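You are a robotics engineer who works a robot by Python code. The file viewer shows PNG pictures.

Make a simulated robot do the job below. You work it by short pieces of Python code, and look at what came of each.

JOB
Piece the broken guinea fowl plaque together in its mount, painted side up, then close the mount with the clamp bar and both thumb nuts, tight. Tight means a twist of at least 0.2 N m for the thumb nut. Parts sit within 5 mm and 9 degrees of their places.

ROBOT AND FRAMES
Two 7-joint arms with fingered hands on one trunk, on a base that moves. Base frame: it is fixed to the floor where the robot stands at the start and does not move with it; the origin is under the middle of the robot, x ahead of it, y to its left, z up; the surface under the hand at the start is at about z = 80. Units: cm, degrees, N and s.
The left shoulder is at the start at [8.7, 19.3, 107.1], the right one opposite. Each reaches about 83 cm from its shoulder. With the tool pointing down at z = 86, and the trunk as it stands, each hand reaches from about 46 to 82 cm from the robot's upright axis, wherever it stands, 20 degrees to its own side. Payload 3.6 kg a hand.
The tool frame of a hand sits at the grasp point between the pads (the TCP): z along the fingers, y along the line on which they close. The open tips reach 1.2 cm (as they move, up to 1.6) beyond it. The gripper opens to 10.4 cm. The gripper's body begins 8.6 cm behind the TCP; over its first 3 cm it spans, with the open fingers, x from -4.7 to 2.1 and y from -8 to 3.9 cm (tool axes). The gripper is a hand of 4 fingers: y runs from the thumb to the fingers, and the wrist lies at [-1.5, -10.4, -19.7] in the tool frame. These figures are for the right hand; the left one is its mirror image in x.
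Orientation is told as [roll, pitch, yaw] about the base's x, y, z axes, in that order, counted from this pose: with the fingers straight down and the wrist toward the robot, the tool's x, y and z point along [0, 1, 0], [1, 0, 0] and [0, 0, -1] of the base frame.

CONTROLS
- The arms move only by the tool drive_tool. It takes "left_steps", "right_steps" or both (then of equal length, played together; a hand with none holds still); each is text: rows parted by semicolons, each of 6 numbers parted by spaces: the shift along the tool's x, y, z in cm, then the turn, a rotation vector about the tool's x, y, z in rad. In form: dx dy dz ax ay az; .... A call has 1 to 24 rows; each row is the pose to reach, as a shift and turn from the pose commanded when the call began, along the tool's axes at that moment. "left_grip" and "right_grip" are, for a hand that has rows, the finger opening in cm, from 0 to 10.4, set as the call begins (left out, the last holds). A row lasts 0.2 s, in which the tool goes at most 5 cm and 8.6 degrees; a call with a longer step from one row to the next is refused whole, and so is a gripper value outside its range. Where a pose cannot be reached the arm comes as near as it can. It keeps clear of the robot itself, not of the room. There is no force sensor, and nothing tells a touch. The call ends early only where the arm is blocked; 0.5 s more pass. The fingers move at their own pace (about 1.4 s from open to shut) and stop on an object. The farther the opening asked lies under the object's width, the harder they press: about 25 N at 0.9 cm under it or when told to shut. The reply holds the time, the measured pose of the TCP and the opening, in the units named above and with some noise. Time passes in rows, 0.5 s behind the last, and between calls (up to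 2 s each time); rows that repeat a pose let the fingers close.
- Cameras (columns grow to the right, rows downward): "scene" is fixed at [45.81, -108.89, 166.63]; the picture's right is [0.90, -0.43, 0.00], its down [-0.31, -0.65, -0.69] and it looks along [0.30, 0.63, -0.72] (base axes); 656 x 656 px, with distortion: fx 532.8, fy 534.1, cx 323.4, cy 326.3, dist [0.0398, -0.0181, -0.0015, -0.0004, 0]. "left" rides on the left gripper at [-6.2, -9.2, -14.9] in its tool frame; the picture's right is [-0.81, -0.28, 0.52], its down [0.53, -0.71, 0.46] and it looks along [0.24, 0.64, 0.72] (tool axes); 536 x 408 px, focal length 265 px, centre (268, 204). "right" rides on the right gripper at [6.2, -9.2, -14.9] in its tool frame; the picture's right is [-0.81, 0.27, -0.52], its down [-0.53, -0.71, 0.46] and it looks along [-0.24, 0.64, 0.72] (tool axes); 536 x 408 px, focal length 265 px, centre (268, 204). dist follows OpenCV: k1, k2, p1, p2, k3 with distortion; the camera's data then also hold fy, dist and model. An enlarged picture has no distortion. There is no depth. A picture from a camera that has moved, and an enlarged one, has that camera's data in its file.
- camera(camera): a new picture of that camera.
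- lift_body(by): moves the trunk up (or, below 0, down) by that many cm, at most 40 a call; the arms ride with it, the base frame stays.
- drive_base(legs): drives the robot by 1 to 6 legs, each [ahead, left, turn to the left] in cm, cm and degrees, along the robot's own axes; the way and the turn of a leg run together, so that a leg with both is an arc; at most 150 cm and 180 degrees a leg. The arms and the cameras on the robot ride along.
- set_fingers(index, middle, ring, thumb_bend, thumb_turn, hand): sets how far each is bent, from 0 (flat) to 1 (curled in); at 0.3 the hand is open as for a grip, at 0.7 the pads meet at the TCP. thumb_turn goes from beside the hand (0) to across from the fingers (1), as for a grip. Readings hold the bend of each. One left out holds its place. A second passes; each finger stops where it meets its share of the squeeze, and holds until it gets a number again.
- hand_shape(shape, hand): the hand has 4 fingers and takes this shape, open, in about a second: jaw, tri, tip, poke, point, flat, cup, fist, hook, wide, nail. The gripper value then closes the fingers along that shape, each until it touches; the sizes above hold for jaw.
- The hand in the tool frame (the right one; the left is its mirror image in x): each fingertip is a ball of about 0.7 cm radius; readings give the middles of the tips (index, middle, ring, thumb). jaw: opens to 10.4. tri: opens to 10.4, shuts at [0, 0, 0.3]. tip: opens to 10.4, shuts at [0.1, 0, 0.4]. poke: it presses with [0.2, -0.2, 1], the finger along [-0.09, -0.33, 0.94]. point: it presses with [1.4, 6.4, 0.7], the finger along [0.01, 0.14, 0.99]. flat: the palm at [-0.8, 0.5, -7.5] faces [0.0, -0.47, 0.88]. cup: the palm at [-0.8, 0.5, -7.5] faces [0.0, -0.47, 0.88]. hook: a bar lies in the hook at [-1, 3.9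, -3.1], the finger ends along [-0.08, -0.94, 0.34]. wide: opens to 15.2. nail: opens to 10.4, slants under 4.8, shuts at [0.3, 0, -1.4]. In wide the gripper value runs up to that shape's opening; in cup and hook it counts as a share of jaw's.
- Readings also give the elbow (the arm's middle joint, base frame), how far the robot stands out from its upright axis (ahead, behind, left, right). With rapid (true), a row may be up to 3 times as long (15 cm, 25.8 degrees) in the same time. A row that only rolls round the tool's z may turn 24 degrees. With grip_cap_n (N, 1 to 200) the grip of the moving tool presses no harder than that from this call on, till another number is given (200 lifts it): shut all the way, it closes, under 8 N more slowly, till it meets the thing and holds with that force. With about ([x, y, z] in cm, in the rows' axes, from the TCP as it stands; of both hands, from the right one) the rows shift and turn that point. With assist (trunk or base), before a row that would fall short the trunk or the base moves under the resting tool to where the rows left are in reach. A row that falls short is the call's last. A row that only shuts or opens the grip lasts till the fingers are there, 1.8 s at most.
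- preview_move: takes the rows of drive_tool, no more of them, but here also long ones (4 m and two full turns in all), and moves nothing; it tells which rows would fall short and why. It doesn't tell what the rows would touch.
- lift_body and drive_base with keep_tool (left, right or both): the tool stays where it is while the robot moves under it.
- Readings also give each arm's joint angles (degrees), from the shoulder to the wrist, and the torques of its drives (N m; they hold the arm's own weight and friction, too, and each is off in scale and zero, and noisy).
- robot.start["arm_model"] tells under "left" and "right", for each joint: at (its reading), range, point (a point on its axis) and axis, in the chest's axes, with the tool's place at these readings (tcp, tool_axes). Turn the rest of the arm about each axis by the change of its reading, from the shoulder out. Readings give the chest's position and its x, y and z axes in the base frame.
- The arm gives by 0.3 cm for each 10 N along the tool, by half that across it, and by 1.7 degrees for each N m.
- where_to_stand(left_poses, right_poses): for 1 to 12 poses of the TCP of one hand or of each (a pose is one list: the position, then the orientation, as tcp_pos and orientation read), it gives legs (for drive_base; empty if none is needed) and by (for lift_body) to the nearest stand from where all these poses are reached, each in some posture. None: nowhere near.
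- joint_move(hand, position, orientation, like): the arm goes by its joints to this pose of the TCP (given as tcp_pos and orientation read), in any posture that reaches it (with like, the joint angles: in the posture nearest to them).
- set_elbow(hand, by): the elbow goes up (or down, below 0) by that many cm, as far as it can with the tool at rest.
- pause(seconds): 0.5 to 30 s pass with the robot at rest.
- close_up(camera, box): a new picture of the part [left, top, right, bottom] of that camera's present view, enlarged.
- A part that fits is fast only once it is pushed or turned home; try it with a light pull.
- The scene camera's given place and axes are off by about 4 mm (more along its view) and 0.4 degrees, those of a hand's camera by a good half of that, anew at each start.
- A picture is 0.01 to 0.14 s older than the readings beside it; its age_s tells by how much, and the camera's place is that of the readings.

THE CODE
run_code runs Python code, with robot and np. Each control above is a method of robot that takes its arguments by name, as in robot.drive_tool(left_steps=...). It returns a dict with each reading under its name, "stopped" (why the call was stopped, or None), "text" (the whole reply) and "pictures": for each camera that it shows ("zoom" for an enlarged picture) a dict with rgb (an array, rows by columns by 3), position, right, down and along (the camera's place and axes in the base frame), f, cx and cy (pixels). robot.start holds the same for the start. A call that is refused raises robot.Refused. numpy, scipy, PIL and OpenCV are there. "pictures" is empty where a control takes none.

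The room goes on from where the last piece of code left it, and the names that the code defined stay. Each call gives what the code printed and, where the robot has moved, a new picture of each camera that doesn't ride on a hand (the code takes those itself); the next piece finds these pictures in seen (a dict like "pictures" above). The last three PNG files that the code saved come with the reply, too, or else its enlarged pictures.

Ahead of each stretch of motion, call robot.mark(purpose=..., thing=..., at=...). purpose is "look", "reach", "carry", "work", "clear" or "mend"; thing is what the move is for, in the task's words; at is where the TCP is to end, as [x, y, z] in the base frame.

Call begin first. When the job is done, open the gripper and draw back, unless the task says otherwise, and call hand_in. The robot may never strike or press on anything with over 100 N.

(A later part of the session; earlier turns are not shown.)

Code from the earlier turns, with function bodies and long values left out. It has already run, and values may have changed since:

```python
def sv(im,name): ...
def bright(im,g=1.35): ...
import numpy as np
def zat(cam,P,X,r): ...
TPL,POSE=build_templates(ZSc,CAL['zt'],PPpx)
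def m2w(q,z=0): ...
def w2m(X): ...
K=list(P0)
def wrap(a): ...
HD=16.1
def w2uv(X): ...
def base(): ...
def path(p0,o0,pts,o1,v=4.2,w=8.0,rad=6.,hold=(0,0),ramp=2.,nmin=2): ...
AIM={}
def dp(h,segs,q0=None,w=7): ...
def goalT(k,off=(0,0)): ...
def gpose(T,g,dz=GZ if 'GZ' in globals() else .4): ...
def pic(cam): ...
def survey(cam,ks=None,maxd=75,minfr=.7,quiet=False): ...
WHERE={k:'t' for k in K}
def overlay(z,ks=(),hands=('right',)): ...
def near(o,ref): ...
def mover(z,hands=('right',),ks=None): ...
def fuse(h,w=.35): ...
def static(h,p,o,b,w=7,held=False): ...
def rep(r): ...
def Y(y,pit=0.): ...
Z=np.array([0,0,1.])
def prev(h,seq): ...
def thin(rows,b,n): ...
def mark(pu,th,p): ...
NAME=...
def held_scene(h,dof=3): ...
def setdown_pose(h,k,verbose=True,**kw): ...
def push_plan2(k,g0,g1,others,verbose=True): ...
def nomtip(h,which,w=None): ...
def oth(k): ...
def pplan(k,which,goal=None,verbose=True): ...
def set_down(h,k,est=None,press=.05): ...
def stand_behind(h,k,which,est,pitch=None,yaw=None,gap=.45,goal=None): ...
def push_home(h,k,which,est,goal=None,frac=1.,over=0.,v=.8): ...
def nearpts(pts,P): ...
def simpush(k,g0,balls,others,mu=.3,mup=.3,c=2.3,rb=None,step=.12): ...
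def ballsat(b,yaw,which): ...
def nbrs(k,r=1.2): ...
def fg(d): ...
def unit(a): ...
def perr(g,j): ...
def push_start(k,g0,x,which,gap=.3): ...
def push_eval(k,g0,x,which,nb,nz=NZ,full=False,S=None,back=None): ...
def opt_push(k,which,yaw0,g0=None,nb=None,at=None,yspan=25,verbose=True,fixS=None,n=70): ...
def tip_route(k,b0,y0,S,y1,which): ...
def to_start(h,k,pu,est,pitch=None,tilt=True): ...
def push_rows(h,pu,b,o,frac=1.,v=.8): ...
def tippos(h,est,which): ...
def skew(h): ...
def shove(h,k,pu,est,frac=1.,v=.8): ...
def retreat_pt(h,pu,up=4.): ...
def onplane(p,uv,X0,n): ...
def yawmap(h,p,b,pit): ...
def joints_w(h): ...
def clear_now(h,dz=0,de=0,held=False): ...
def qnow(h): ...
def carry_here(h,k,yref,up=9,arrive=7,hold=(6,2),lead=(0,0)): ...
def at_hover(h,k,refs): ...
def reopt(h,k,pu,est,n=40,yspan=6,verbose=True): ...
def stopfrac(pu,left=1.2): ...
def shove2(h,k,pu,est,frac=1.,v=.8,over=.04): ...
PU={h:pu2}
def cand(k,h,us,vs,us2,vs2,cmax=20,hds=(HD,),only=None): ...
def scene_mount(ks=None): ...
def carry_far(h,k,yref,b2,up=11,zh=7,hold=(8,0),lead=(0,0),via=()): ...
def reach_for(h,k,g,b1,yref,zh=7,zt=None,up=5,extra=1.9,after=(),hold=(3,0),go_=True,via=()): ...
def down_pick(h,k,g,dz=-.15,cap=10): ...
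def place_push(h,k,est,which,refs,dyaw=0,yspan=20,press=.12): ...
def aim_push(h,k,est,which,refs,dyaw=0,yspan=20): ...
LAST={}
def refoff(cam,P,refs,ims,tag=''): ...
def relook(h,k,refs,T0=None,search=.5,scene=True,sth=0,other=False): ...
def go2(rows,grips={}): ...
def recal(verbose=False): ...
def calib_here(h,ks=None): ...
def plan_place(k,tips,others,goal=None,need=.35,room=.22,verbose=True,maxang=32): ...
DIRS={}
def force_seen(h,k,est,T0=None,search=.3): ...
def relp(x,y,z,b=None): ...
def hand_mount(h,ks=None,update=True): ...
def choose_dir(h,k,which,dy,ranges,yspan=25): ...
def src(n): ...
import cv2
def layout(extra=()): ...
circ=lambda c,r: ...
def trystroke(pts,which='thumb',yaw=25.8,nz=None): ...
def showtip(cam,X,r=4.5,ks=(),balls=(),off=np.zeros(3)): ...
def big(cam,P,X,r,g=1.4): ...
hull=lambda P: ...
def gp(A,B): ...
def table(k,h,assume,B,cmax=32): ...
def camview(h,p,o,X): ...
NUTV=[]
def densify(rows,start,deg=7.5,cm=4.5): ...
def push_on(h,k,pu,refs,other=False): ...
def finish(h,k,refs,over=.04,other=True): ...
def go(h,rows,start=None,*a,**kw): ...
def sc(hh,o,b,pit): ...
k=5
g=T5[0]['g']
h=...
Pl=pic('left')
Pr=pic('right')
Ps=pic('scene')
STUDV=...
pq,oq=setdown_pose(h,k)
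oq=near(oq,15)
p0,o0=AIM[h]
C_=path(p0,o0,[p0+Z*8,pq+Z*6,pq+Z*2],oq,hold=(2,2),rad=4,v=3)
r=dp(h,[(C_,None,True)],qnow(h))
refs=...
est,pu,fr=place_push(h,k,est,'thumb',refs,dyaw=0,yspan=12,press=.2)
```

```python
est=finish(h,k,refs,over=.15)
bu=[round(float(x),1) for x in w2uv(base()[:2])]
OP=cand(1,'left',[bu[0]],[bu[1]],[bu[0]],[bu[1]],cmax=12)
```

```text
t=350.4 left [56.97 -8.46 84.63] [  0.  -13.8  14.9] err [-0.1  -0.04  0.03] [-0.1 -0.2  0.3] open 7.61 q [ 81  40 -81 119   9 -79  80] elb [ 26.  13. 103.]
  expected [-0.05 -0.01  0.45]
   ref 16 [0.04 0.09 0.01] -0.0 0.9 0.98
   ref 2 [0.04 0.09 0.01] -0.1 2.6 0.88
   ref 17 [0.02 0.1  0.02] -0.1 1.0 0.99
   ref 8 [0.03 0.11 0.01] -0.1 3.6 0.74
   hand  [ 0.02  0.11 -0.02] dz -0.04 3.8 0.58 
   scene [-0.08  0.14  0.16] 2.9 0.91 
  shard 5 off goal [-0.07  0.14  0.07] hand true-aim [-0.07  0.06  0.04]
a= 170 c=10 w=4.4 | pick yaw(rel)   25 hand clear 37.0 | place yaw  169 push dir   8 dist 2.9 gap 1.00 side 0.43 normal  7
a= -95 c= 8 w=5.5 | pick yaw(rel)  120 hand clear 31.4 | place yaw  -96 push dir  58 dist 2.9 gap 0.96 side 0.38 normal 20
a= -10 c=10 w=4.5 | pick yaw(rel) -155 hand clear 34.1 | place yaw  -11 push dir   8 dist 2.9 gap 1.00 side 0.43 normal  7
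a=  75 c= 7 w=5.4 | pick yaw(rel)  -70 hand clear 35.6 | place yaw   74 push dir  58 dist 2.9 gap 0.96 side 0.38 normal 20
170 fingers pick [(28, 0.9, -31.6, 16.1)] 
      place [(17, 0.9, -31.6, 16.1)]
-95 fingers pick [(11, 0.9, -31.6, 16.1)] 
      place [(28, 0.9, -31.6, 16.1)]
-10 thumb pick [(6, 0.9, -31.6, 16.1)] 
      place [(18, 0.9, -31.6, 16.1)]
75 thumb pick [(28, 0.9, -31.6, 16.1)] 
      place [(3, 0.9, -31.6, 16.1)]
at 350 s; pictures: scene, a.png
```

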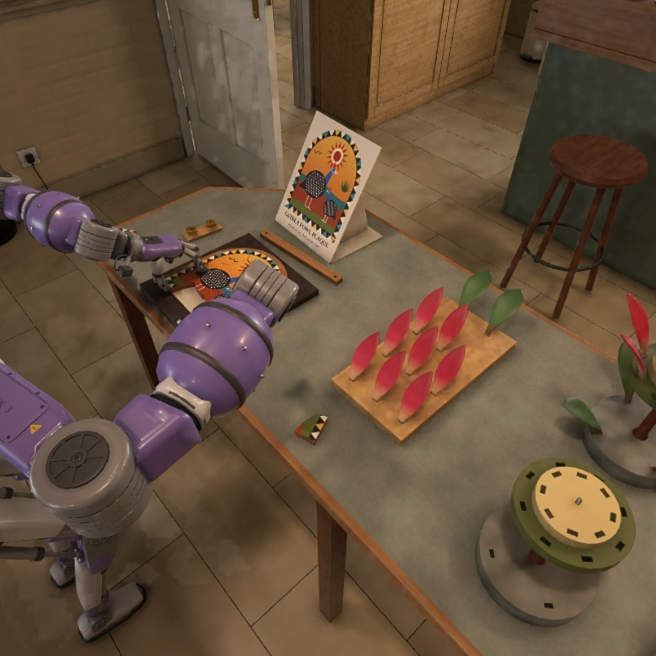

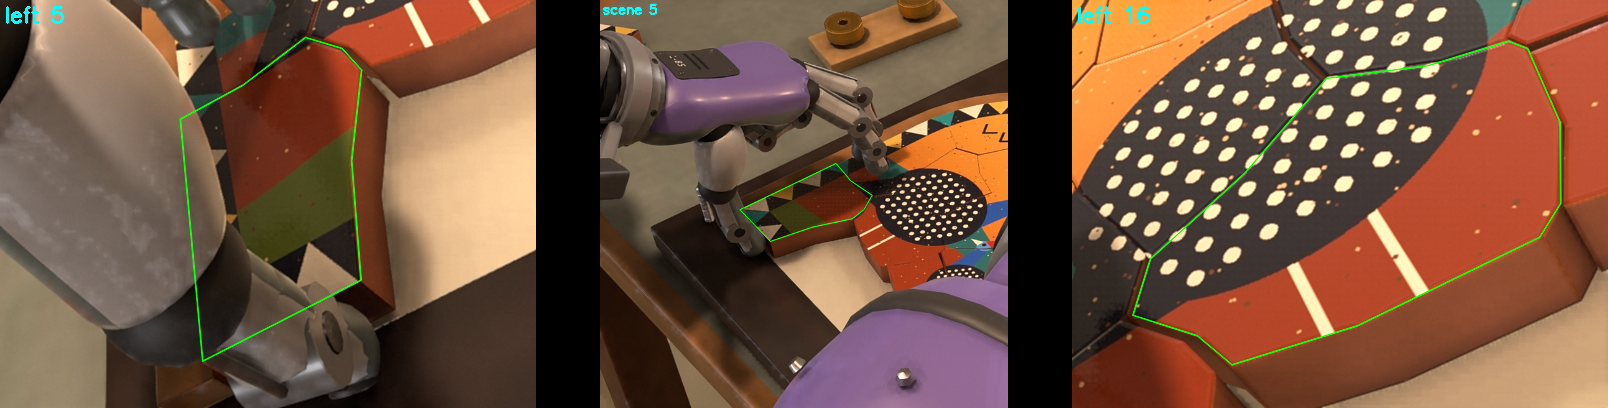

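```python
k=1; g=OP[170]['g']; pp,yp=gpose(POSE[k],g)
reach_for(h,k,g,None,41,zh=7,up=7,hold=(3,1))
```

```text
cost 10 margin 17 clear 11.3 table psi [75, 75, 75, 80, 80, 80, 80, 85, 85, 85, 85, 85, 85, 85] end q [58, 68, -49, 109, 32, -65, 70]
  preview: ok
t=352.8 left [47.48 18.81 88.46] [-0.1  0.1 40.6] err [-0.11  0.12  0.  ] [-0.1  0.1 -0.4] open 6.7 q [ 82  76 -68 114  42 -67  72] elb [ 11.  21. 113.]
({'petal': 67.6, 'board': 65.2, 'stand': 101.7, 'card': 38.2}, {'petal': 77.9, 'board': 72.8, 'stand': 109.7, 'card': 56.7}) ({'petal': 66.2, 'board': 63.3, 'stand': 100.7, 'card': 37.1}, {'petal': 76.3, 'board': 70.8, 'stand': 109.3, 'card': 54.0})
left 1(-0.03,0.02,dz0.04,-0.0|0.91)
  in the mount (scene): 2 [-0.02, -0.02, 0.93]; 5 [-0.05, 0.14, 0.14]; 6 [0.01, 0.07, 1.0]; 11 [-0.07, 0.04, 0.63]; 16 [0.06, 0.1, 0.92]
at 353 s; pictures: scene, b.png
```

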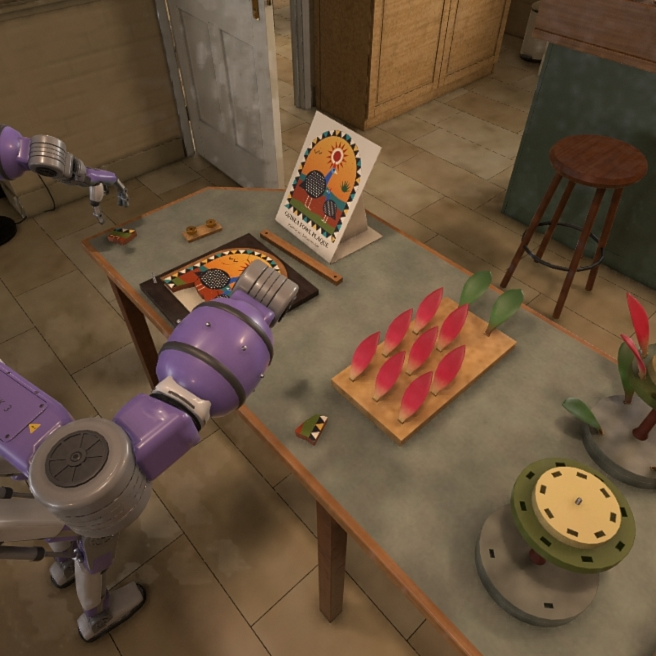

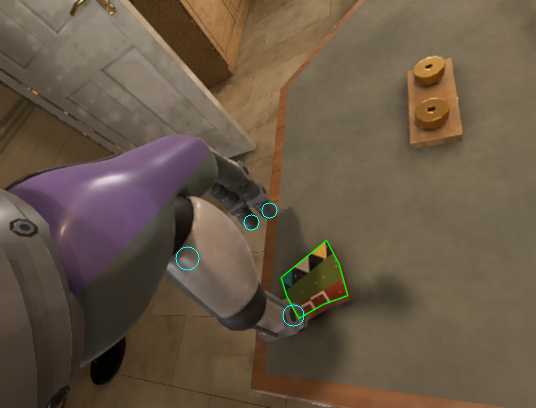

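```python
Pl=pic('left'); Ps=pic('scene')
for X in ([64.5,11.6,82.5],[70.1,12.3,82.5]): NUTV.append(zat('left',Pl,X,2.0))
NUTV.append(zat('scene',Ps,[67.3,12,82],5.0))
sv(bright(np.hstack([cv2.resize(z['rgb'],(536*z['rgb'].shape[1]*408//z['rgb'].shape[0]//536,408)) for z in NUTV[3:]]),1.3),'b.png')
recal(); down_pick(h,k,g,dz=-.15,cap=12); fuse(h,.4)
pq,oq,pu=choose_dir(h,k,'fingers',0,[(-6,-1),(0,4),(5,10),(11,16)],yspan=20); oq=near(oq,-175); print(pq,oq)
```

```text
t=354.0 left [47.56 18.69 83.49] [ 0.   0.1 41.4] err [-0.02  0.01  0.03] [0.  0.1 0.4] open 6.7 q [ 77  73 -70 110  36 -63  76] elb [ 12.  21. 111.]
  shard seen off by [-0.11 -0.1  -0.1 ] 0.0 3.0 0.8
t=355.1 left [47.58 18.56 81.22] [ 0.   0.1 40.6] err [ 0.09 -0.02 -0.02] [ 0.   0.2 -0.1] open 6.7 q [ 77  72 -73 108  33 -60  78] elb [ 13.  20. 111.]
  open: pos [ 0.01  0.08 -0.29] tilt [ 0.  -0.1] yaw 100.4 wanted [-0.    0.02] 3.9 0.63
t=357.0 left [47.56 18.54 81.21] [ 0.   0.1 40.6] err [ 0.07 -0.04 -0.03] [ 0.   0.2 -0.1] open 3.86 q [ 77  72 -73 108  33 -60  78] elb [ 12.  20. 110.]
[[-0.85, 2.76, 0.4], [0.79, 2.39, 0.39], [2.53, -0.69, -6.13], [0.02, -2.93, 0.32]]
  held: pos [ 0.   -0.2  -0.32] tilt [ 0.  -0.1] yaw 98.3 4.5 0.52 width 4.43
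set-down: dir -2 dist 2.45 gap 0.43 side 0.23 normal 3
  push fingers: start [-2.73 -3.87] end [-2.61 -1.13] yaw 166.3 cost 0.11 -> [[-0.01, 0.01, 0.48], [-0.06, 0.02, 1.74], [0.03, -0.0, -0.76]] squeeze 0.00 {}
set-down: dir 2 dist 2.60 gap 0.68 side 0.33 normal 2
  push fingers: start [-3.95 -3.74] end [-4.08 -0.92] yaw 204.8 cost 0.11 -> [[-0.01, -0.02, 0.19], [-0.07, 0.04, 1.79], [0.05, -0.09, -1.32]] squeeze 0.00 {}
set-down: dir 8 dist 2.60 gap 0.89 side 0.43 normal 7
  push fingers: start [-3.54 -3.65] end [-3.92 -0.82] yaw 199.7 cost 0.11 -> [[-0.01, 0.01, -0.01], [-0.07, 0.07, 1.75], [0.07, -0.06, -1.68]] squeeze 0.00 {}
set-down: dir 12 dist 2.60 gap 1.10 side 0.53 normal 12
  push fingers: start [-1.35 -3.64] end [-1.97 -0.85] yaw 186.3 cost 0.09 -> [[-0.01, 0.0, 0.14], [-0.03, -0.01, 1.75], [0.05, 0.0, -1.38]] squeeze 0.00 {}
chosen (11, 16)
[ 53.99232069 -14.2225556   83.32316127] [   0.            0.         -173.67329608]
at 357 s; pictures: scene, b.png, a.png
```

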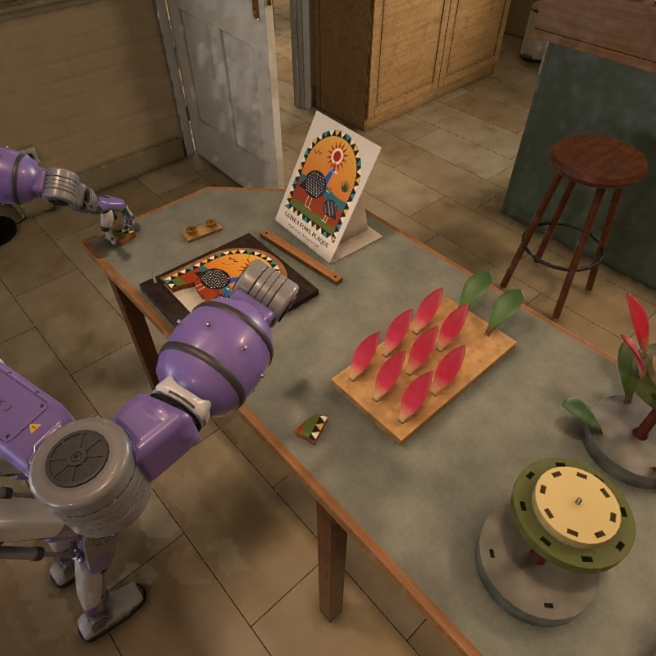

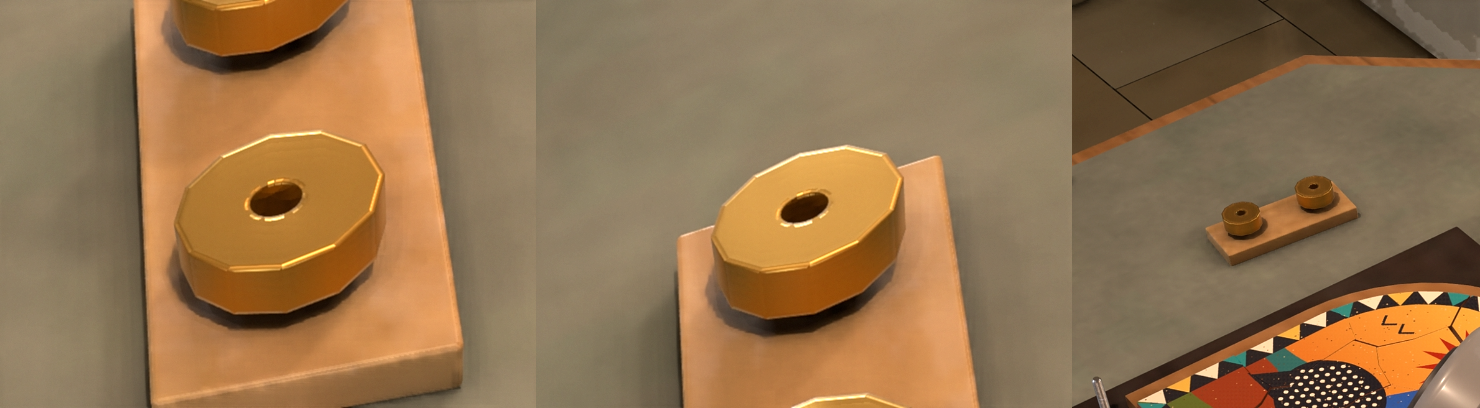

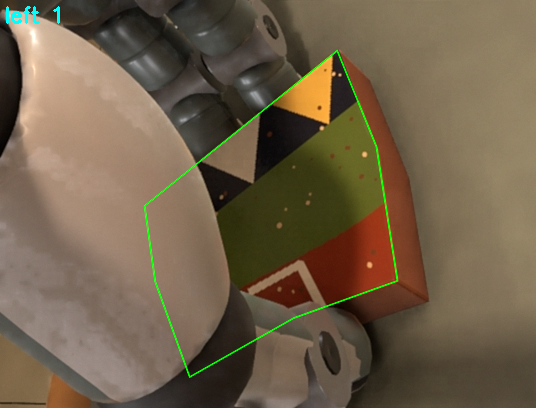

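```python
DIRS[k]=(4,8); pq,oq=setdown_pose(h,k); oq=near(oq,-175); p0,o0=AIM[h]
C_=path(p0,o0,[p0+Z*9+[1,-1,0],pq+Z*7.5,pq+Z*2],oq,hold=(2,2),rad=6); r=dp(h,[(C_,None,True)],qnow(h)); rep(r); print(len(C_))
if prev(h,thin(C_,base(),min(20,len(C_)))+[(pq,oq,base())]):
    mark('carry',NAME[k],pq); go(h,C_); refs=[16,5,8,2,6,17]; est=at_hover(h,k,refs)
```

```text
set-down: dir 8 dist 2.60 gap 0.89 side 0.43 normal 7
  cost 21 margin 19 clear 13.7 table psi [95, 95, 95, 95, 95, 95, 95, 95, 95, 95, 95, 100, 105, 115, 115] end q [117, 4, -118, 58, 128, -96, -143]
30
  preview: ok
t=363.9 left [ 53.88 -14.09  85.33] [-2.000e-01 -1.000e-01 -1.734e+02] err [-0.02 -0.07  0.01] [-0.2 -0.1  0.3] open 3.82 q [ 105    7  -94   58  107 -107 -137] elb [ 40.  -1. 111.]
  held: pos [ 0.   -0.28 -0.3 ] tilt [ 0.  -0.1] yaw 99.9 3.8 0.49 open 3.82
   ref 16 [-0.19 -0.03 -0.02] 3.2 0.65
   ref 5 [-0.17 -0.04 -0.06] 4.3 0.78
  true-aim [-0.19 -0.08 -0.04]
at 364 s; pictures: scene, a.png, b.png
```

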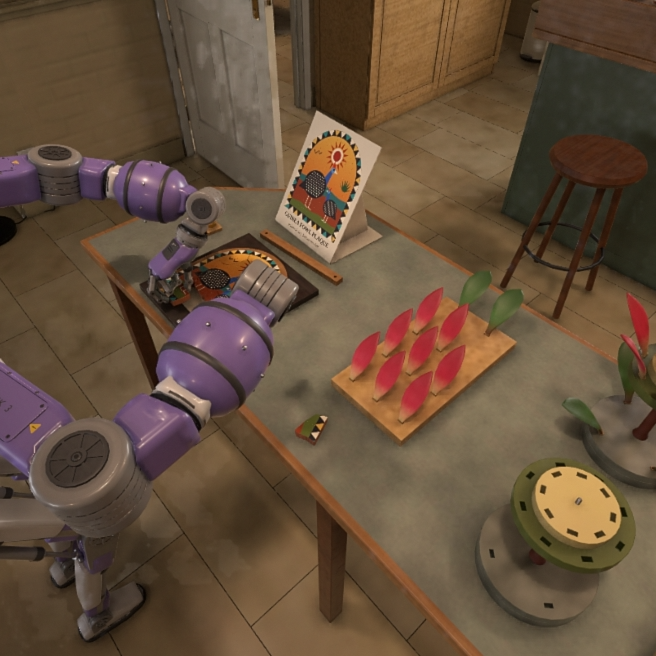

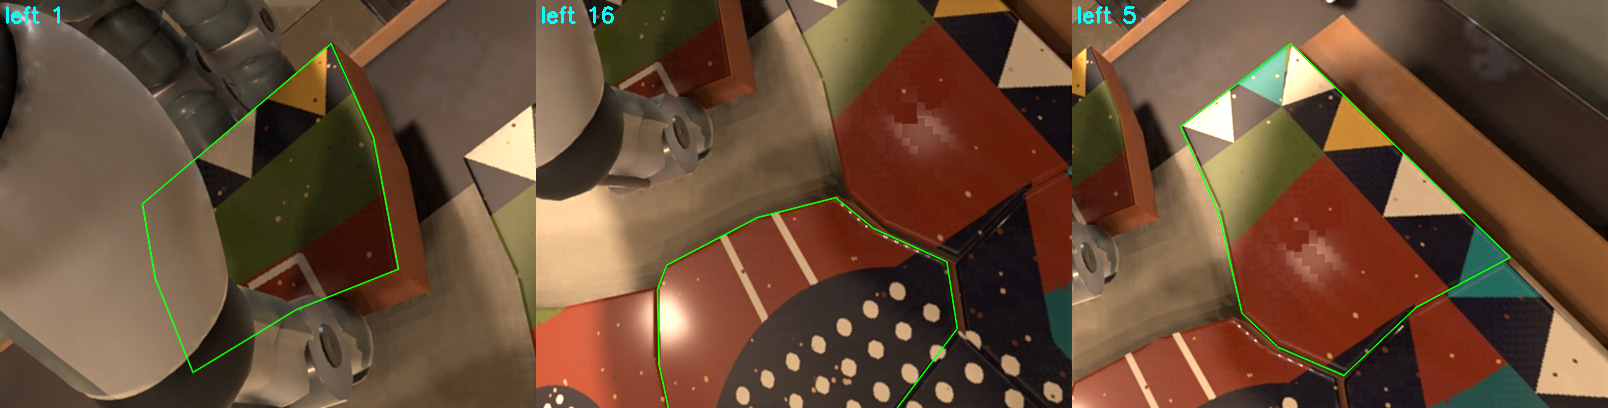

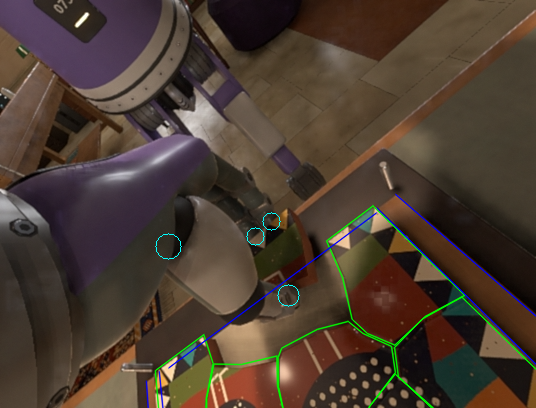

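```python
est,pu,fr=place_push(h,k,est,'fingers',refs,dyaw=8,yspan=7,press=.12)
```

```text
set-down: dir 8 dist 2.45 gap 0.84 side 0.43 normal 7
t=365.2 left [ 54.06 -13.86  83.19] [   0.     0.2 -175.5] err [-0.09  0.02 -0.06] [-0.1  0.1 -0. ] open 3.79 q [ 103    6  -94   54  104 -106 -141] elb [ 40.  -1. 110.]
t=366.7 left [ 54.05 -13.9   83.18] [ 1.000e-01  1.000e-01 -1.755e+02] err [-0.1  -0.02 -0.07] [-0.  0. -0.] open 5.59 q [ 103    6  -94   54  105 -106 -141] elb [ 40.  -1. 110.]
[[-0.92, 3.7, 0.35], [0.92, 3.55, 0.31], [2.52, -0.76, -5.54], [0.02, -3.5, 0.26]]
   ref 16 [-0.12 -0.13  0.08] -0.1 4.8 0.6
   ref 5 [-0.13 -0.11  0.06] -0.1 3.3 0.82
   ref 6 [-0.1  -0.13  0.06] -0.2 2.7 0.52
   hand  [ 0.35 -2.15 -2.06] dz -0.17 3.0 0.55 
   scene [ 0.41 -2.27 -2.25] 4.5 0.65 
  shard 1 off goal [ 0.41 -2.26 -2.22] hand true-aim [-0.22 -0.14  0.  ]
  push fingers: start [-3.31 -3.27] end [-3.67 -0.76] yaw -164.8 cost 0.10 -> [[-0.01, -0.01, 0.25], [-0.06, 0.04, 1.93], [0.06, -0.07, -1.29]] squeeze 0.00 {}
t=368.2 left [ 54.37 -13.55  84.6 ] [ 1.000e-01  1.820e+01 -1.648e+02] err [-0.09 -0.13 -0.01] [ 0.1 -0.  -0. ] open 5.21 q [ 106   19  -94   82   97  -89 -118] elb [ 37.   5. 111.]
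   ref 16 [-0.07  0.    0.02] 0.1 1.1 0.98
   ref 5 [-0.09 -0.    0.01] 0.0 2.6 0.85
   ref 8 [-0.06  0.   -0.  ] 0.1 2.4 0.99
   hand  [ 0.45 -2.21 -2.25] dz -0.10 4.1 0.53 
   scene [ 0.41 -2.27 -2.2 ] 3.1 0.76 
  shard 1 off goal [ 0.41 -2.26 -2.19] hand true-aim [-0.16 -0.13  0.01]
  tip along 0.06 across -0.02 height 1.01
t=369.4 left [ 55.58 -13.07  84.44] [   0.    18.2 -165.8] err [-0.07 -0.09 -0.16] [ 0.1 -0.   0.2] open 5.24 q [ 107   18  -94   78   97  -90 -122] elb [ 37.   5. 112.]
  expected [ 0.21 -1.19 -1.1 ]
   ref 16 [-0.11 -0.14 -0.03] -0.1 1.5 0.84
   ref 5 [-0.09 -0.14 -0.04] -0.1 3.4 0.76
   ref 8 [-0.11 -0.12 -0.05] -0.1 2.2 0.94
   ref 6 [-0.1  -0.16 -0.04] -0.1 1.7 0.75
   hand  [ 0.19 -1.05 -1.86] dz -0.02 4.4 0.54 
   scene [ 0.25 -1.16 -1.99] 3.1 0.76 
  shard 1 off goal [ 0.27 -1.16 -1.99] hand true-aim [-0.17 -0.21 -0.18]
  go on: tip gap 0.04, end shifted by [0.06 0.  ], cost 0.07 -> 0.05, pred [ 0.02  0.   -0.66]
at 369 s; pictures: scene, a.png
```

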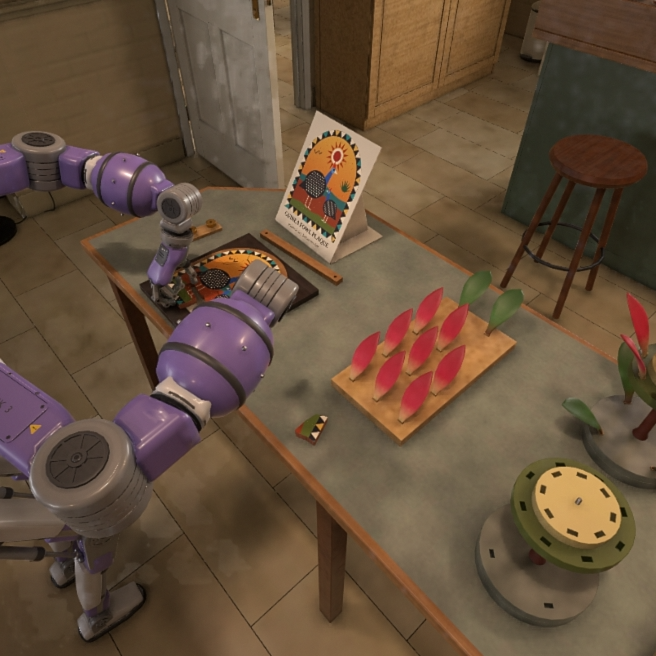

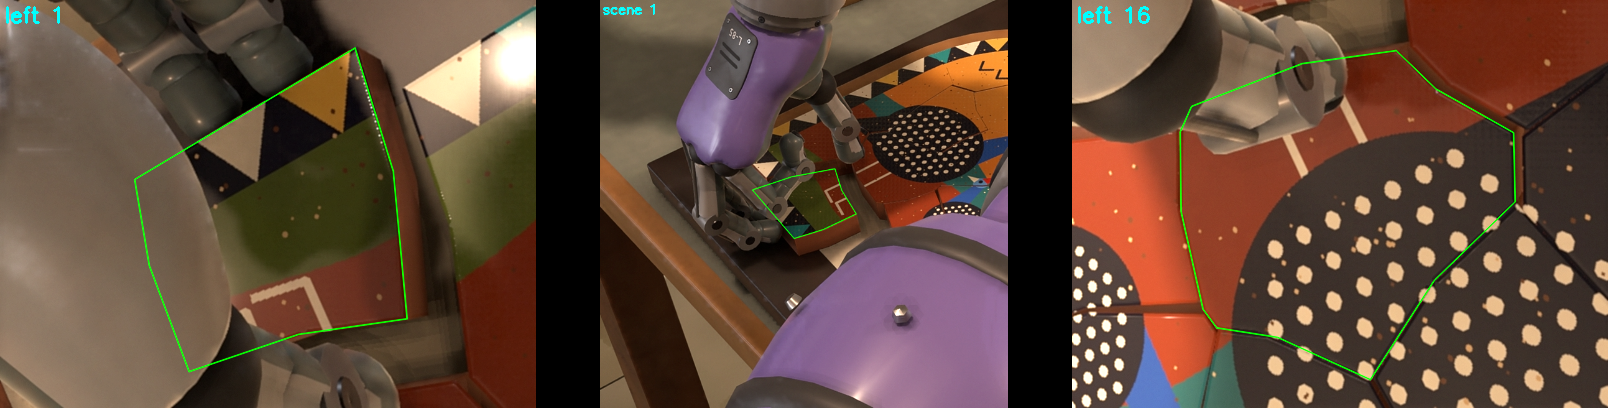

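```python
LAST['pu']['E']=LAST['pu']['E']+[-.14,0]; est=finish(h,k,refs,over=.16)
OP=cand(13,'right',[bu[0]],[bu[1]],[bu[0]],[bu[1]],cmax=17)
```

```text
t=370.7 left [ 56.87 -12.3   84.76] [   0.    18.2 -165.8] err [-0.03 -0.02 -0.03] [ 0.1 -0.   0.2] open 5.26 q [ 108   17  -95   74   98  -90 -125] elb [ 38.   4. 112.]
  expected [-0.04  0.02 -2.41]
   ref 16 [-0.21 -0.18  0.03] 0.0 2.6 0.57
   ref 5 [-0.21 -0.16  0.04] -0.1 5.2 0.63
   ref 8 [-0.2  -0.18  0.02] -0.1 2.8 0.62
   ref 2 [-0.2  -0.18  0.01] 0.1 3.6 0.54
   ref 6 [-0.19 -0.17  0.02] -0.1 1.5 0.91
   hand  [-0.13  0.43  0.12] dz -0.11 4.3 0.53 
   scene [-0.06  0.2  -0.04] 2.9 0.78 
  shard 1 off goal [-0.05  0.21  0.  ] hand true-aim [-0.22 -0.18 -0.  ]
a=  90 c=12 w=5.4 | pick yaw(rel) -156 hand clear 4.3 | place yaw   89 push dir   2 dist 3.5 gap 0.54 side 0.15 normal  3
a= 170 c=11 w=3.6 | pick yaw(rel)  -76 hand clear 7.4 | place yaw  169 push dir   2 dist 3.1 gap 0.42 side 0.15 normal  3
a= -95 c=16 w=5.4 | pick yaw(rel)   19 hand clear 3.4 | place yaw  -96 push dir   2 dist 2.9 gap 0.38 side 0.15 normal  3
a= -15 c=15 w=3.6 | pick yaw(rel)   99 hand clear 6.1 | place yaw  -16 push dir   2 dist 3.2 gap 0.46 side 0.15 normal  3
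90 thumb pick [] 
      place [(28, 0.9, -31.6, 16.1)]
170 fingers pick [(21, 0.9, -31.6, 16.1)] 
      place [(25, 0.9, -31.6, 16.1)]
-95 fingers pick [(28, 0.9, -31.6, 16.1)] 
      place []
-15 thumb pick [(23, 0.9, -31.6, 16.1)] 
      place [(12, 0.9, -31.6, 16.1)]
at 371 s; pictures: scene, a.png
```

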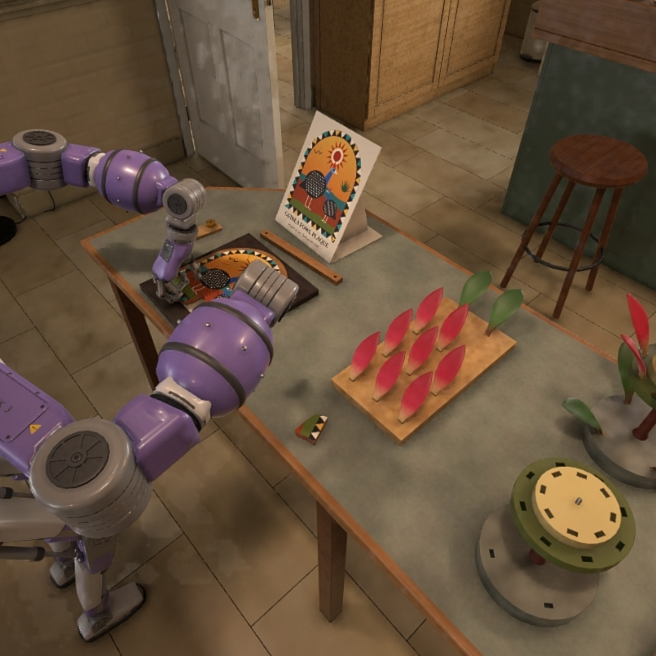

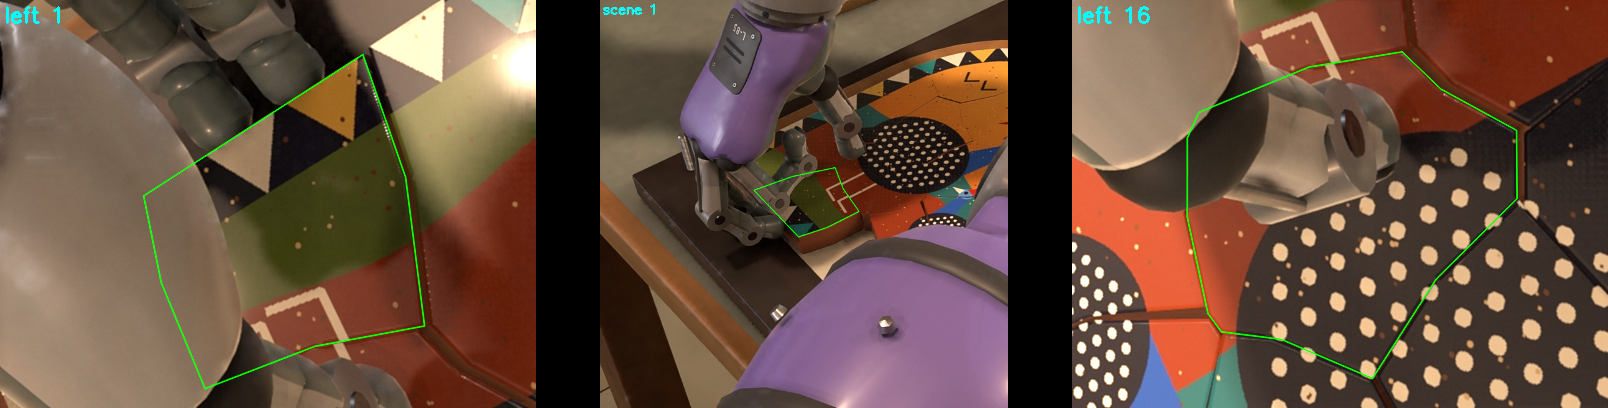

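```python
k=13; o_=OP[-15]; g=o_['g']; pp,yp=gpose(POSE[k],g); yp=115+wrap(yp-115); pg=gpose(goalT(k),g)[0]
print([round(static('right',p_,Y(y_,pt),base())) for p_,y_,pt in ((o_['pq'],o_['yq'],0),(o_['pq']+Z,o_['yq'],-22),(o_['pq']+Z,o_['yq']+14,-22),(pg+Z,o_['yq'],-22))])
LA=path(*AIM['left'],[retreat_pt('left',PU['left'],8),relp(46,27,101)],Y(HD-70),hold=(3,0),rad=8)
RA=path(*AIM['right'],[np.r_[pp[:2]+[-1,1],95],pp+Z*7],Y(yp),rad=8,nmin=len(LA))
rl=dp('left',[(LA,None,False)],qnow('left')); rep(rl); rr=dp('right',[(RA,None,False),(path(pp+Z*7,Y(yp),[pp],Y(yp)),None,False)],qnow('right'),w=g['wmax']+1.9); rep(rr); print(len(RA),len(LA),g['wmax'])
if rr and rl and min(rr['clear'][0],rl['clear'][0])>1 and prev('right',thin(RA,base(),6)+[(pp,Y(yp),base()),(pp+Z*9,Y(yp),base()),(o_['pq']+Z*7,Y(o_['yq']),base()),(o_['pq'],Y(o_['yq']),base()),(o_['pq']+Z,Y(o_['yq'],-22),base())]):
    h='right'; mark('reach',NAME[k],pp); go2({'right':RA,'left':LA},{'right':g['wmax']+1.9}); PU['left']=None
    print(clear_now(h),clear_now(h,-7,-4)); survey(h,[j for j in K if WHERE[j]=='t'],minfr=.55,maxd=45); scene_mount(); hand_mount('left'); sv(overlay(pic(h),[k],(h,)),'b.png'); sv(mover(pic('left'),()),'c.png')
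```

```text
[25, 10, 21, 14]
  cost 8 margin 24 clear 18.8 table psi [95, 95, 95, 95, 95, 95, 95, 95, 95, 90, 90, 90, 90, 90, 90, 90, 90] end q [128, 75, -97, 104, 120, -65, -47]
  cost 10 margin 22 clear 6.1 board psi [85, 85, 85, 85, 85, 85, 85, 85, 85, 85, 85, 85, 90, 90, 90, 90, 90, 90, 90, 90, 90] end q [90, 55, -73, 43, 117, -90, -116]
17 17 3.831279988045804
  preview: ok
t=374.7 right [ 67.53 -57.54  88.39] [-1.000e-01 -2.000e-01  1.149e+02] err [-0.08 -0.19 -0.07] [-0.1 -0.2 -0.2] open 5.73 q [  99   61  -79   53  121  -93 -110] elb [ 45. -67. 113.]
t=374.7 left [ 46.15   8.57 100.88] [  0.   -0.2 -53.9] err [-0.1  -0.05 -0.12] [ 0.  -0.2  0. ] open 5.32 q [112  76 -79 104 116 -68 -45] elb [ 13.  21. 118.]
({'petal': 11.1, 'board': 10.2, 'stand': 19.2, 'card': 45.3}, {'petal': 21.8, 'board': 24.2, 'stand': 22.7, 'card': 58.3}) ({'petal': 9.0, 'board': 6.2, 'stand': 18.5, 'card': 44.0}, {'petal': 18.1, 'board': 18.8, 'stand': 21.7, 'card': 56.0})
right 13(-0.07,-0.09,dz0.05,0.0|0.85)
  in the mount (scene): 1 [-0.04, 0.21, 0.02]; 2 [-0.02, -0.01, 0.79]; 3 [-0.15, 0.12, 0.4]; 4 [0.02, 0.15, 0.63]; 5 [-0.05, 0.14, 0.14]; 6 [0.01, 0.07, 1.0]; 7 [-0.04, 0.14, -0.24]; 8 [0.03, 0.13, 1.15]; 9 [0.03, 0.21, -0.11]; 10 [-0.06, 0.16, -1.73]; 11 [-0.07, 0.04, 0.63]; 12 [-0.11, -0.03, 1.08]; 14 [-0.03, 0.13, 0.08]; 15 [0.02, 0.1, -1.37]; 16 [0.06, 0.11, 0.79]; 17 [-0.06, 0.1, 0.66]
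  in the mount (left camera, offset [-0.01 -0.14  0.  ]): 1 [-0.04, 0.21, 0.08]; 3 [-0.17, 0.11, 0.6]; 4 [0.01, 0.16, 0.53]; 5 [-0.04, 0.14, 0.14]; 7 [-0.05, 0.12, -0.28]; 8 [0.02, 0.15, 1.16]; 9 [0.04, 0.23, -0.08]; 10 [-0.09, 0.15, -1.79]; 15 [0.02, 0.11, -1.37]; 16 [0.05, 0.11, 0.8]; 17 [-0.06, 0.08, 0.63]
at 375 s; pictures: scene, b.png, c.png
```

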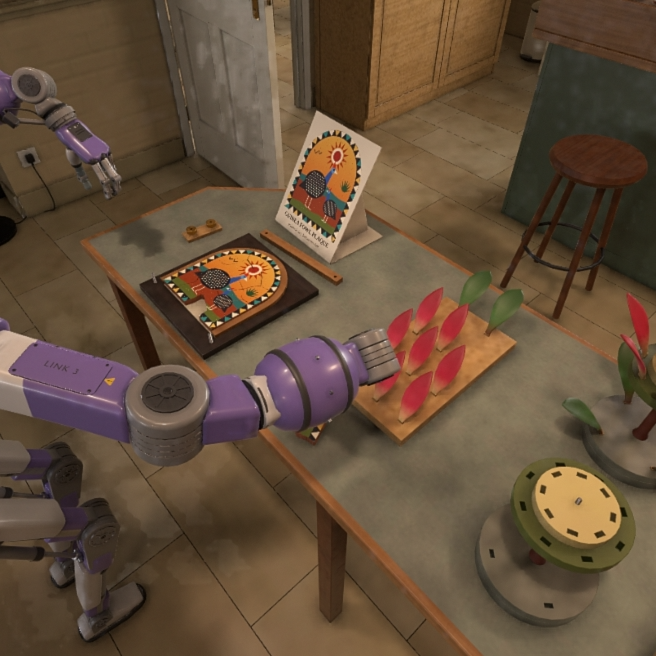

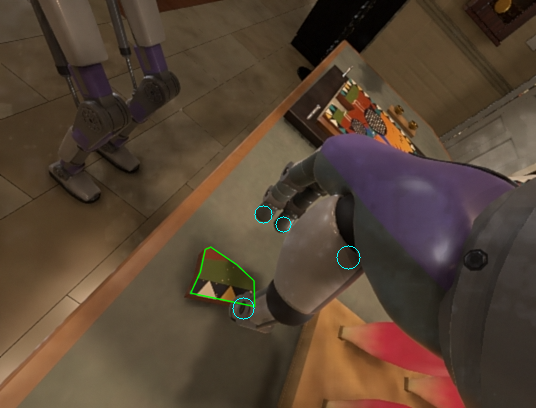

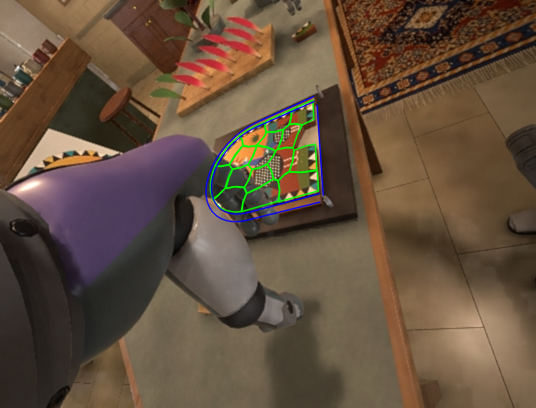

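```python
Pl=pic('left'); Ps=pic('scene')
SC={}
for n,X in (('sl',m2w([-12.5,-1.2],1.4)),('sr',m2w([12.5,-1.2],1.4)),('hl',[82.3,2.5,81.4]),('hr',[91,-21,81.4]),('n1',[64.5,11.6,82.5]),('n2',[70.1,12.3,82.5])): SC[n]=[zat('scene',Ps,X,2.5) for i in range(3)]
STUDV+=[zat('left',Pl,m2w([-12.5,-1.2],1.4),2.0),zat('left',Pl,m2w([12.5,-1.2],1.4),2.0)]
recal(); down_pick(h,k,g,dz=-.15,cap=12); fuse(h,.4)
pq,oq,pu=choose_dir(h,k,'thumb',7,[(-3,0),(1,3),(4,6)],yspan=10); oq=near(oq,0); print(pq,oq)
```

```text
t=375.9 right [ 67.63 -57.47  83.55] [-1.000e-01 -1.000e-01  1.153e+02] err [ 0.02 -0.11  0.09] [-0.1 -0.1  0.2] open 5.73 q [  97   58  -84   47  124  -89 -115] elb [ 46. -66. 111.]
  shard seen off by [-0.01 -0.08  0.1 ] 0.1 1.9 0.77
t=376.9 right [ 67.55 -57.35  81.39] [ 0.000e+00 -1.000e-01  1.153e+02] err [-0.04  0.01  0.09] [-0.1 -0.2  0.3] open 5.73 q [  94   55  -83   44  124  -88 -118] elb [ 46. -65. 110.]
  open: pos [-0.13 -0.02 -0.16] tilt [0.  0.1] yaw -75.1 wanted [-0.    0.02] 2.0 0.65
t=378.4 right [ 67.54 -57.38  81.4 ] [ 0.000e+00 -1.000e-01  1.153e+02] err [-0.05 -0.02  0.1 ] [-0.1 -0.2  0.3] open 3.17 q [  94   55  -83   44  124  -88 -118] elb [ 46. -65. 110.]
[[0.88, 2.2, 0.38], [-0.96, 2.05, 0.36], [-2.46, -0.66, -5.67], [0.02, -2.58, 0.33]]
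  held: pos [-0.15 -0.3  -0.1 ] tilt [-0.   0.1] yaw -73.4 2.0 0.55 width 3.62
set-down: dir 0 dist 3.50 gap 0.39 side 0.10 normal 0
  push thumb: start [ 1.96 -4.51] end [ 1.94 -0.73] yaw 5.1 cost 0.12 -> [[-0.02, 0.0, 0.04], [-0.08, 0.04, 1.93], [0.06, -0.04, -2.58]] squeeze 0.00 {}
set-down: dir 2 dist 3.50 gap 0.54 side 0.15 normal 3
  push thumb: start [ 2.22 -4.47] end [ 2.05 -0.74] yaw 5.1 cost 0.11 -> [[-0.04, -0.01, 0.83], [-0.07, 0.03, 1.91], [0.04, -0.05, -1.81]] squeeze 0.00 {}
chosen (1, 3)
[ 54.34912132 -19.1195817   83.53559769] [ 0.          0.         -1.88954494]
at 378 s; pictures: scene, a.png
```

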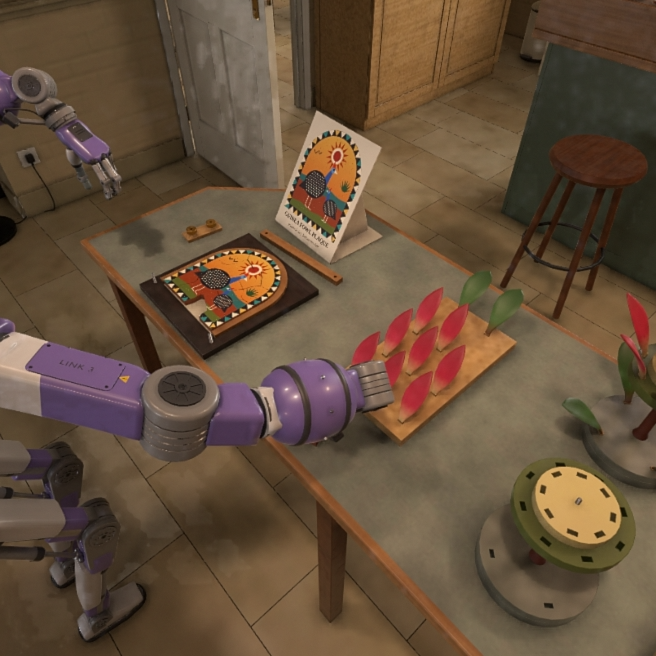

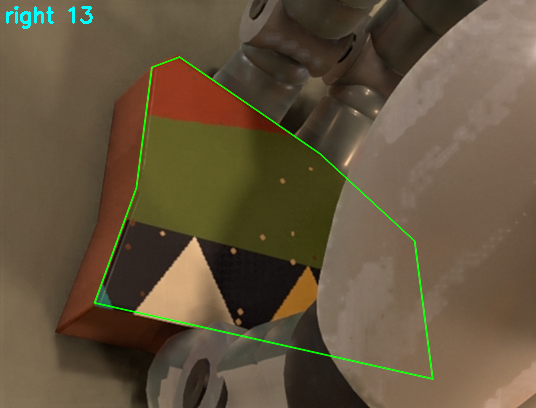

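```python
p0,o0=AIM[h]; C_=path(p0,o0,[p0+Z*9+[-1,1,0],pq+Z*7,pq+Z*2],oq,hold=(2,2),rad=6); r=dp(h,[(C_,None,True)],qnow(h)); rep(r); print(len(C_))
if prev(h,thin(C_,base(),min(20,len(C_)))+[(pq,oq,base())]):
    mark('carry',NAME[k],pq); go(h,C_); refs=[1,8,16,9,5,15]; est=at_hover(h,k,refs)
```

```text
cost 26 margin 14 clear 6.2 board psi [95, 90, 90, 90, 90, 90, 90, 90, 90, 90, 90, 90, 90, 90, 90, 95, 95, 95] end q [110, 21, -106, 115, 42, -94, 118]
18
  preview: ok
t=382.4 right [ 54.47 -19.1   85.37] [-0.2  0.  -1.9] err [ 0.12  0.02 -0.17] [-0.2  0.  -0. ] open 2.94 q [  94   23  -90  115   31 -103  105] elb [ 50. -49. 106.]
  held: pos [-0.13 -0.07  0.15] tilt [0.  0.1] yaw -73.9 3.3 0.4 open 2.94
   ref 1 [ 0.1   0.07 -0.05] 1.7 0.96
   ref 16 [ 0.05  0.08 -0.03] 1.0 0.99
   ref 5 [ 0.09  0.06 -0.06] 0.8 0.98
   ref 15 [ 0.07  0.1  -0.05] 4.3 0.58
  true-aim [ 0.16  0.09 -0.16]
at 382 s; pictures: scene, a.png, b.png
```

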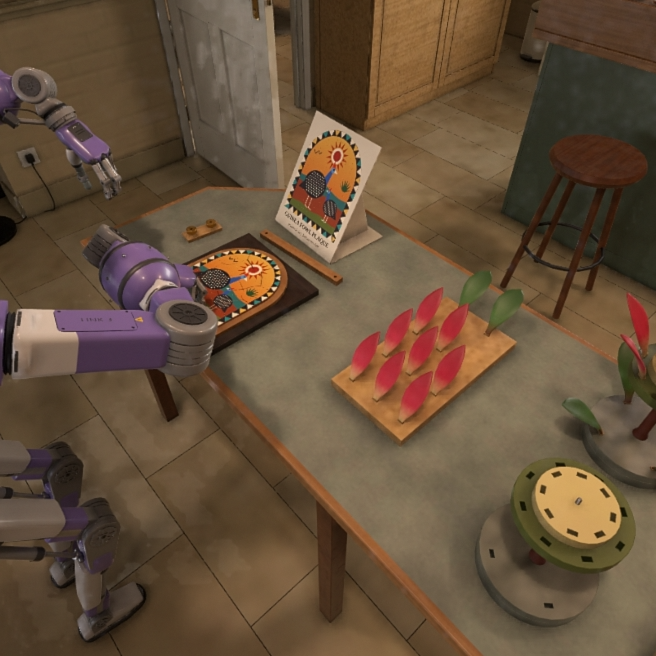

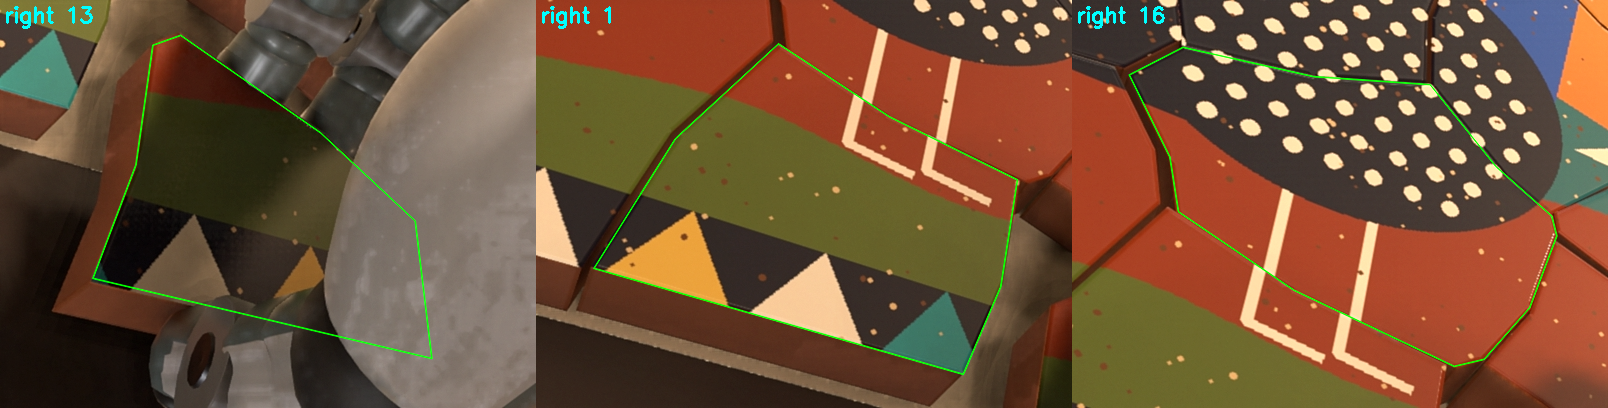

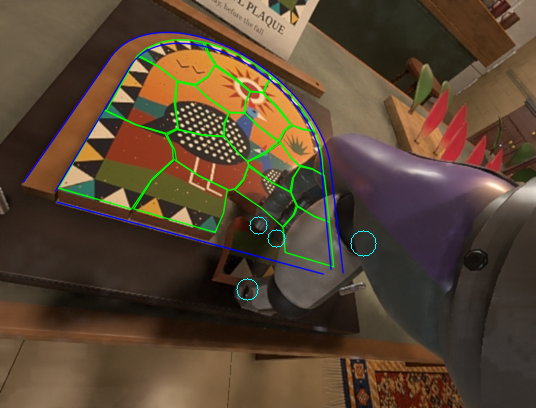

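```python
est,pu,fr=place_push(h,k,est,'thumb',refs,dyaw=9,yspan=6,press=.2)
```

```text
set-down: dir 2 dist 3.20 gap 0.46 side 0.15 normal 3
t=383.5 right [ 54.17 -19.13  83.57] [-0.1  0.  -1.8] err [-0.08  0.01 -0.17] [-0.2  0.  -0.4] open 2.94 q [  93   23  -92  114   29 -101  106] elb [ 50. -48. 105.]
t=384.9 right [ 54.16 -19.13  83.61] [-0.1  0.  -1.8] err [-0.09  0.01 -0.13] [-0.2  0.  -0.4] open 4.41 q [  93   23  -92  114   29 -101  106] elb [ 50. -48. 105.]
[[0.92, 3.02, 0.4], [-0.78, 2.97, 0.42], [-2.41, -0.72, -5.59], [0.01, -3.03, 0.23]]
   ref 1 [-0.06  0.04 -0.06] 0.1 1.9 0.95
   ref 8 [-0.44  0.12  0.26] 1.6 1.0 0.31
   ref 16 [-0.12  0.05 -0.04] 0.1 1.0 0.99
   ref 5 [-0.09  0.03 -0.06] 0.2 0.8 0.98
   ref 15 [-0.11  0.08 -0.05] -0.1 3.9 0.62
   hand  [ 0.08 -3.45 -2.38] dz -0.02 4.6 0.49 
  shard 13 off goal [ 0.   -3.55 -2.17] hand true-aim [-0.21  0.06 -0.16]
  push thumb: start [ 1.99 -4.56] end [ 2.05 -0.74] yaw 7.2 cost 0.12 -> [[-0.03, -0.01, 0.79], [-0.06, 0.03, 1.92], [0.05, -0.05, -1.91]] squeeze 0.00 {}
t=386.6 right [ 54.27 -19.63  84.73] [ -0.1 -20.9   7.6] err [ 0.11 -0.07  0.03] [-0.3 -0.   0. ] open 4.43 q [  95   23 -107  122    5 -105  111] elb [ 50. -49. 106.]
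   ref 1 [ 0.13 -0.04  0.  ] 0.1 3.2 0.76
   ref 16 [ 0.07 -0.06  0.04] 0.1 2.2 0.86
   ref 5 [ 0.1  -0.05  0.01] 0.1 1.6 0.96
   ref 15 [ 0.09 -0.06  0.03] -0.2 3.4 0.32
   hand  [1.46 0.65 5.33] dz -3.72 7.3 0.38 (not used)
   left ref 1 [-0.03 -0.1   0.03] -0.1 1.3 0.97
   left ref 8 [-0.02 -0.11  0.02] -0.1 2.0 0.81
   left ref 16 [-0.05 -0.09  0.05] -0.1 1.0 0.95
   left ref 5 [-0.02 -0.12  0.02] -0.1 1.1 0.98
   left ref 15 [-0.06 -0.08  0.05] -0.1 1.6 0.92
   other [ 0.03 -3.49 -2.23] 3.6 0.77
  shard 13 off goal [ 0.03 -3.49 -2.23] hand true-aim [ 0.2  -0.12  0.05]
  tip along 0.36 across -0.28 height 1.20
t=388.0 right [ 56.31 -18.85  84.57] [  0.  -20.8   7.1] err [ 0.01 -0.06  0.07] [-0.3  0.1 -0.1] open 4.39 q [  96   23 -106  118    7 -101  110] elb [ 50. -49. 106.]
  expected [ 0.02 -1.2  -0.91]
   ref 1 [ 0.08 -0.07 -0.05] 0.0 2.7 0.85
   ref 16 [-0.01 -0.07 -0.02] -0.0 1.7 0.89
   ref 5 [ 0.04 -0.1  -0.03] 0.1 1.3 0.97
   hand  [1.   1.89 8.3 ] dz -2.75 8.7 0.34 (not used)
   left ref 1 [-0.03 -0.11  0.03] -0.1 1.3 0.97
   left ref 8 [-0.05 -0.09  0.05] 0.1 4.4 0.41
   left ref 16 [-0.05 -0.1   0.04] -0.1 1.1 0.95
   left ref 9 [-0.06 -0.06  0.06] -0.1 1.9 0.72
   left ref 5 [-0.02 -0.12  0.02] -0.1 1.1 0.98
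   left ref 15 [-0.05 -0.09  0.03] -0.1 1.5 0.92
   other [-0.03 -1.31 -0.15] 3.6 0.78
  shard 13 off goal [-0.03 -1.31 -0.15] hand true-aim [ 0.04 -0.14  0.04]
  go on: tip gap 0.06, end shifted by [-0.02  0.01], cost 0.07 -> 0.07, pred [-0.04  0.    0.92]
at 388 s; pictures: scene, a.png
```

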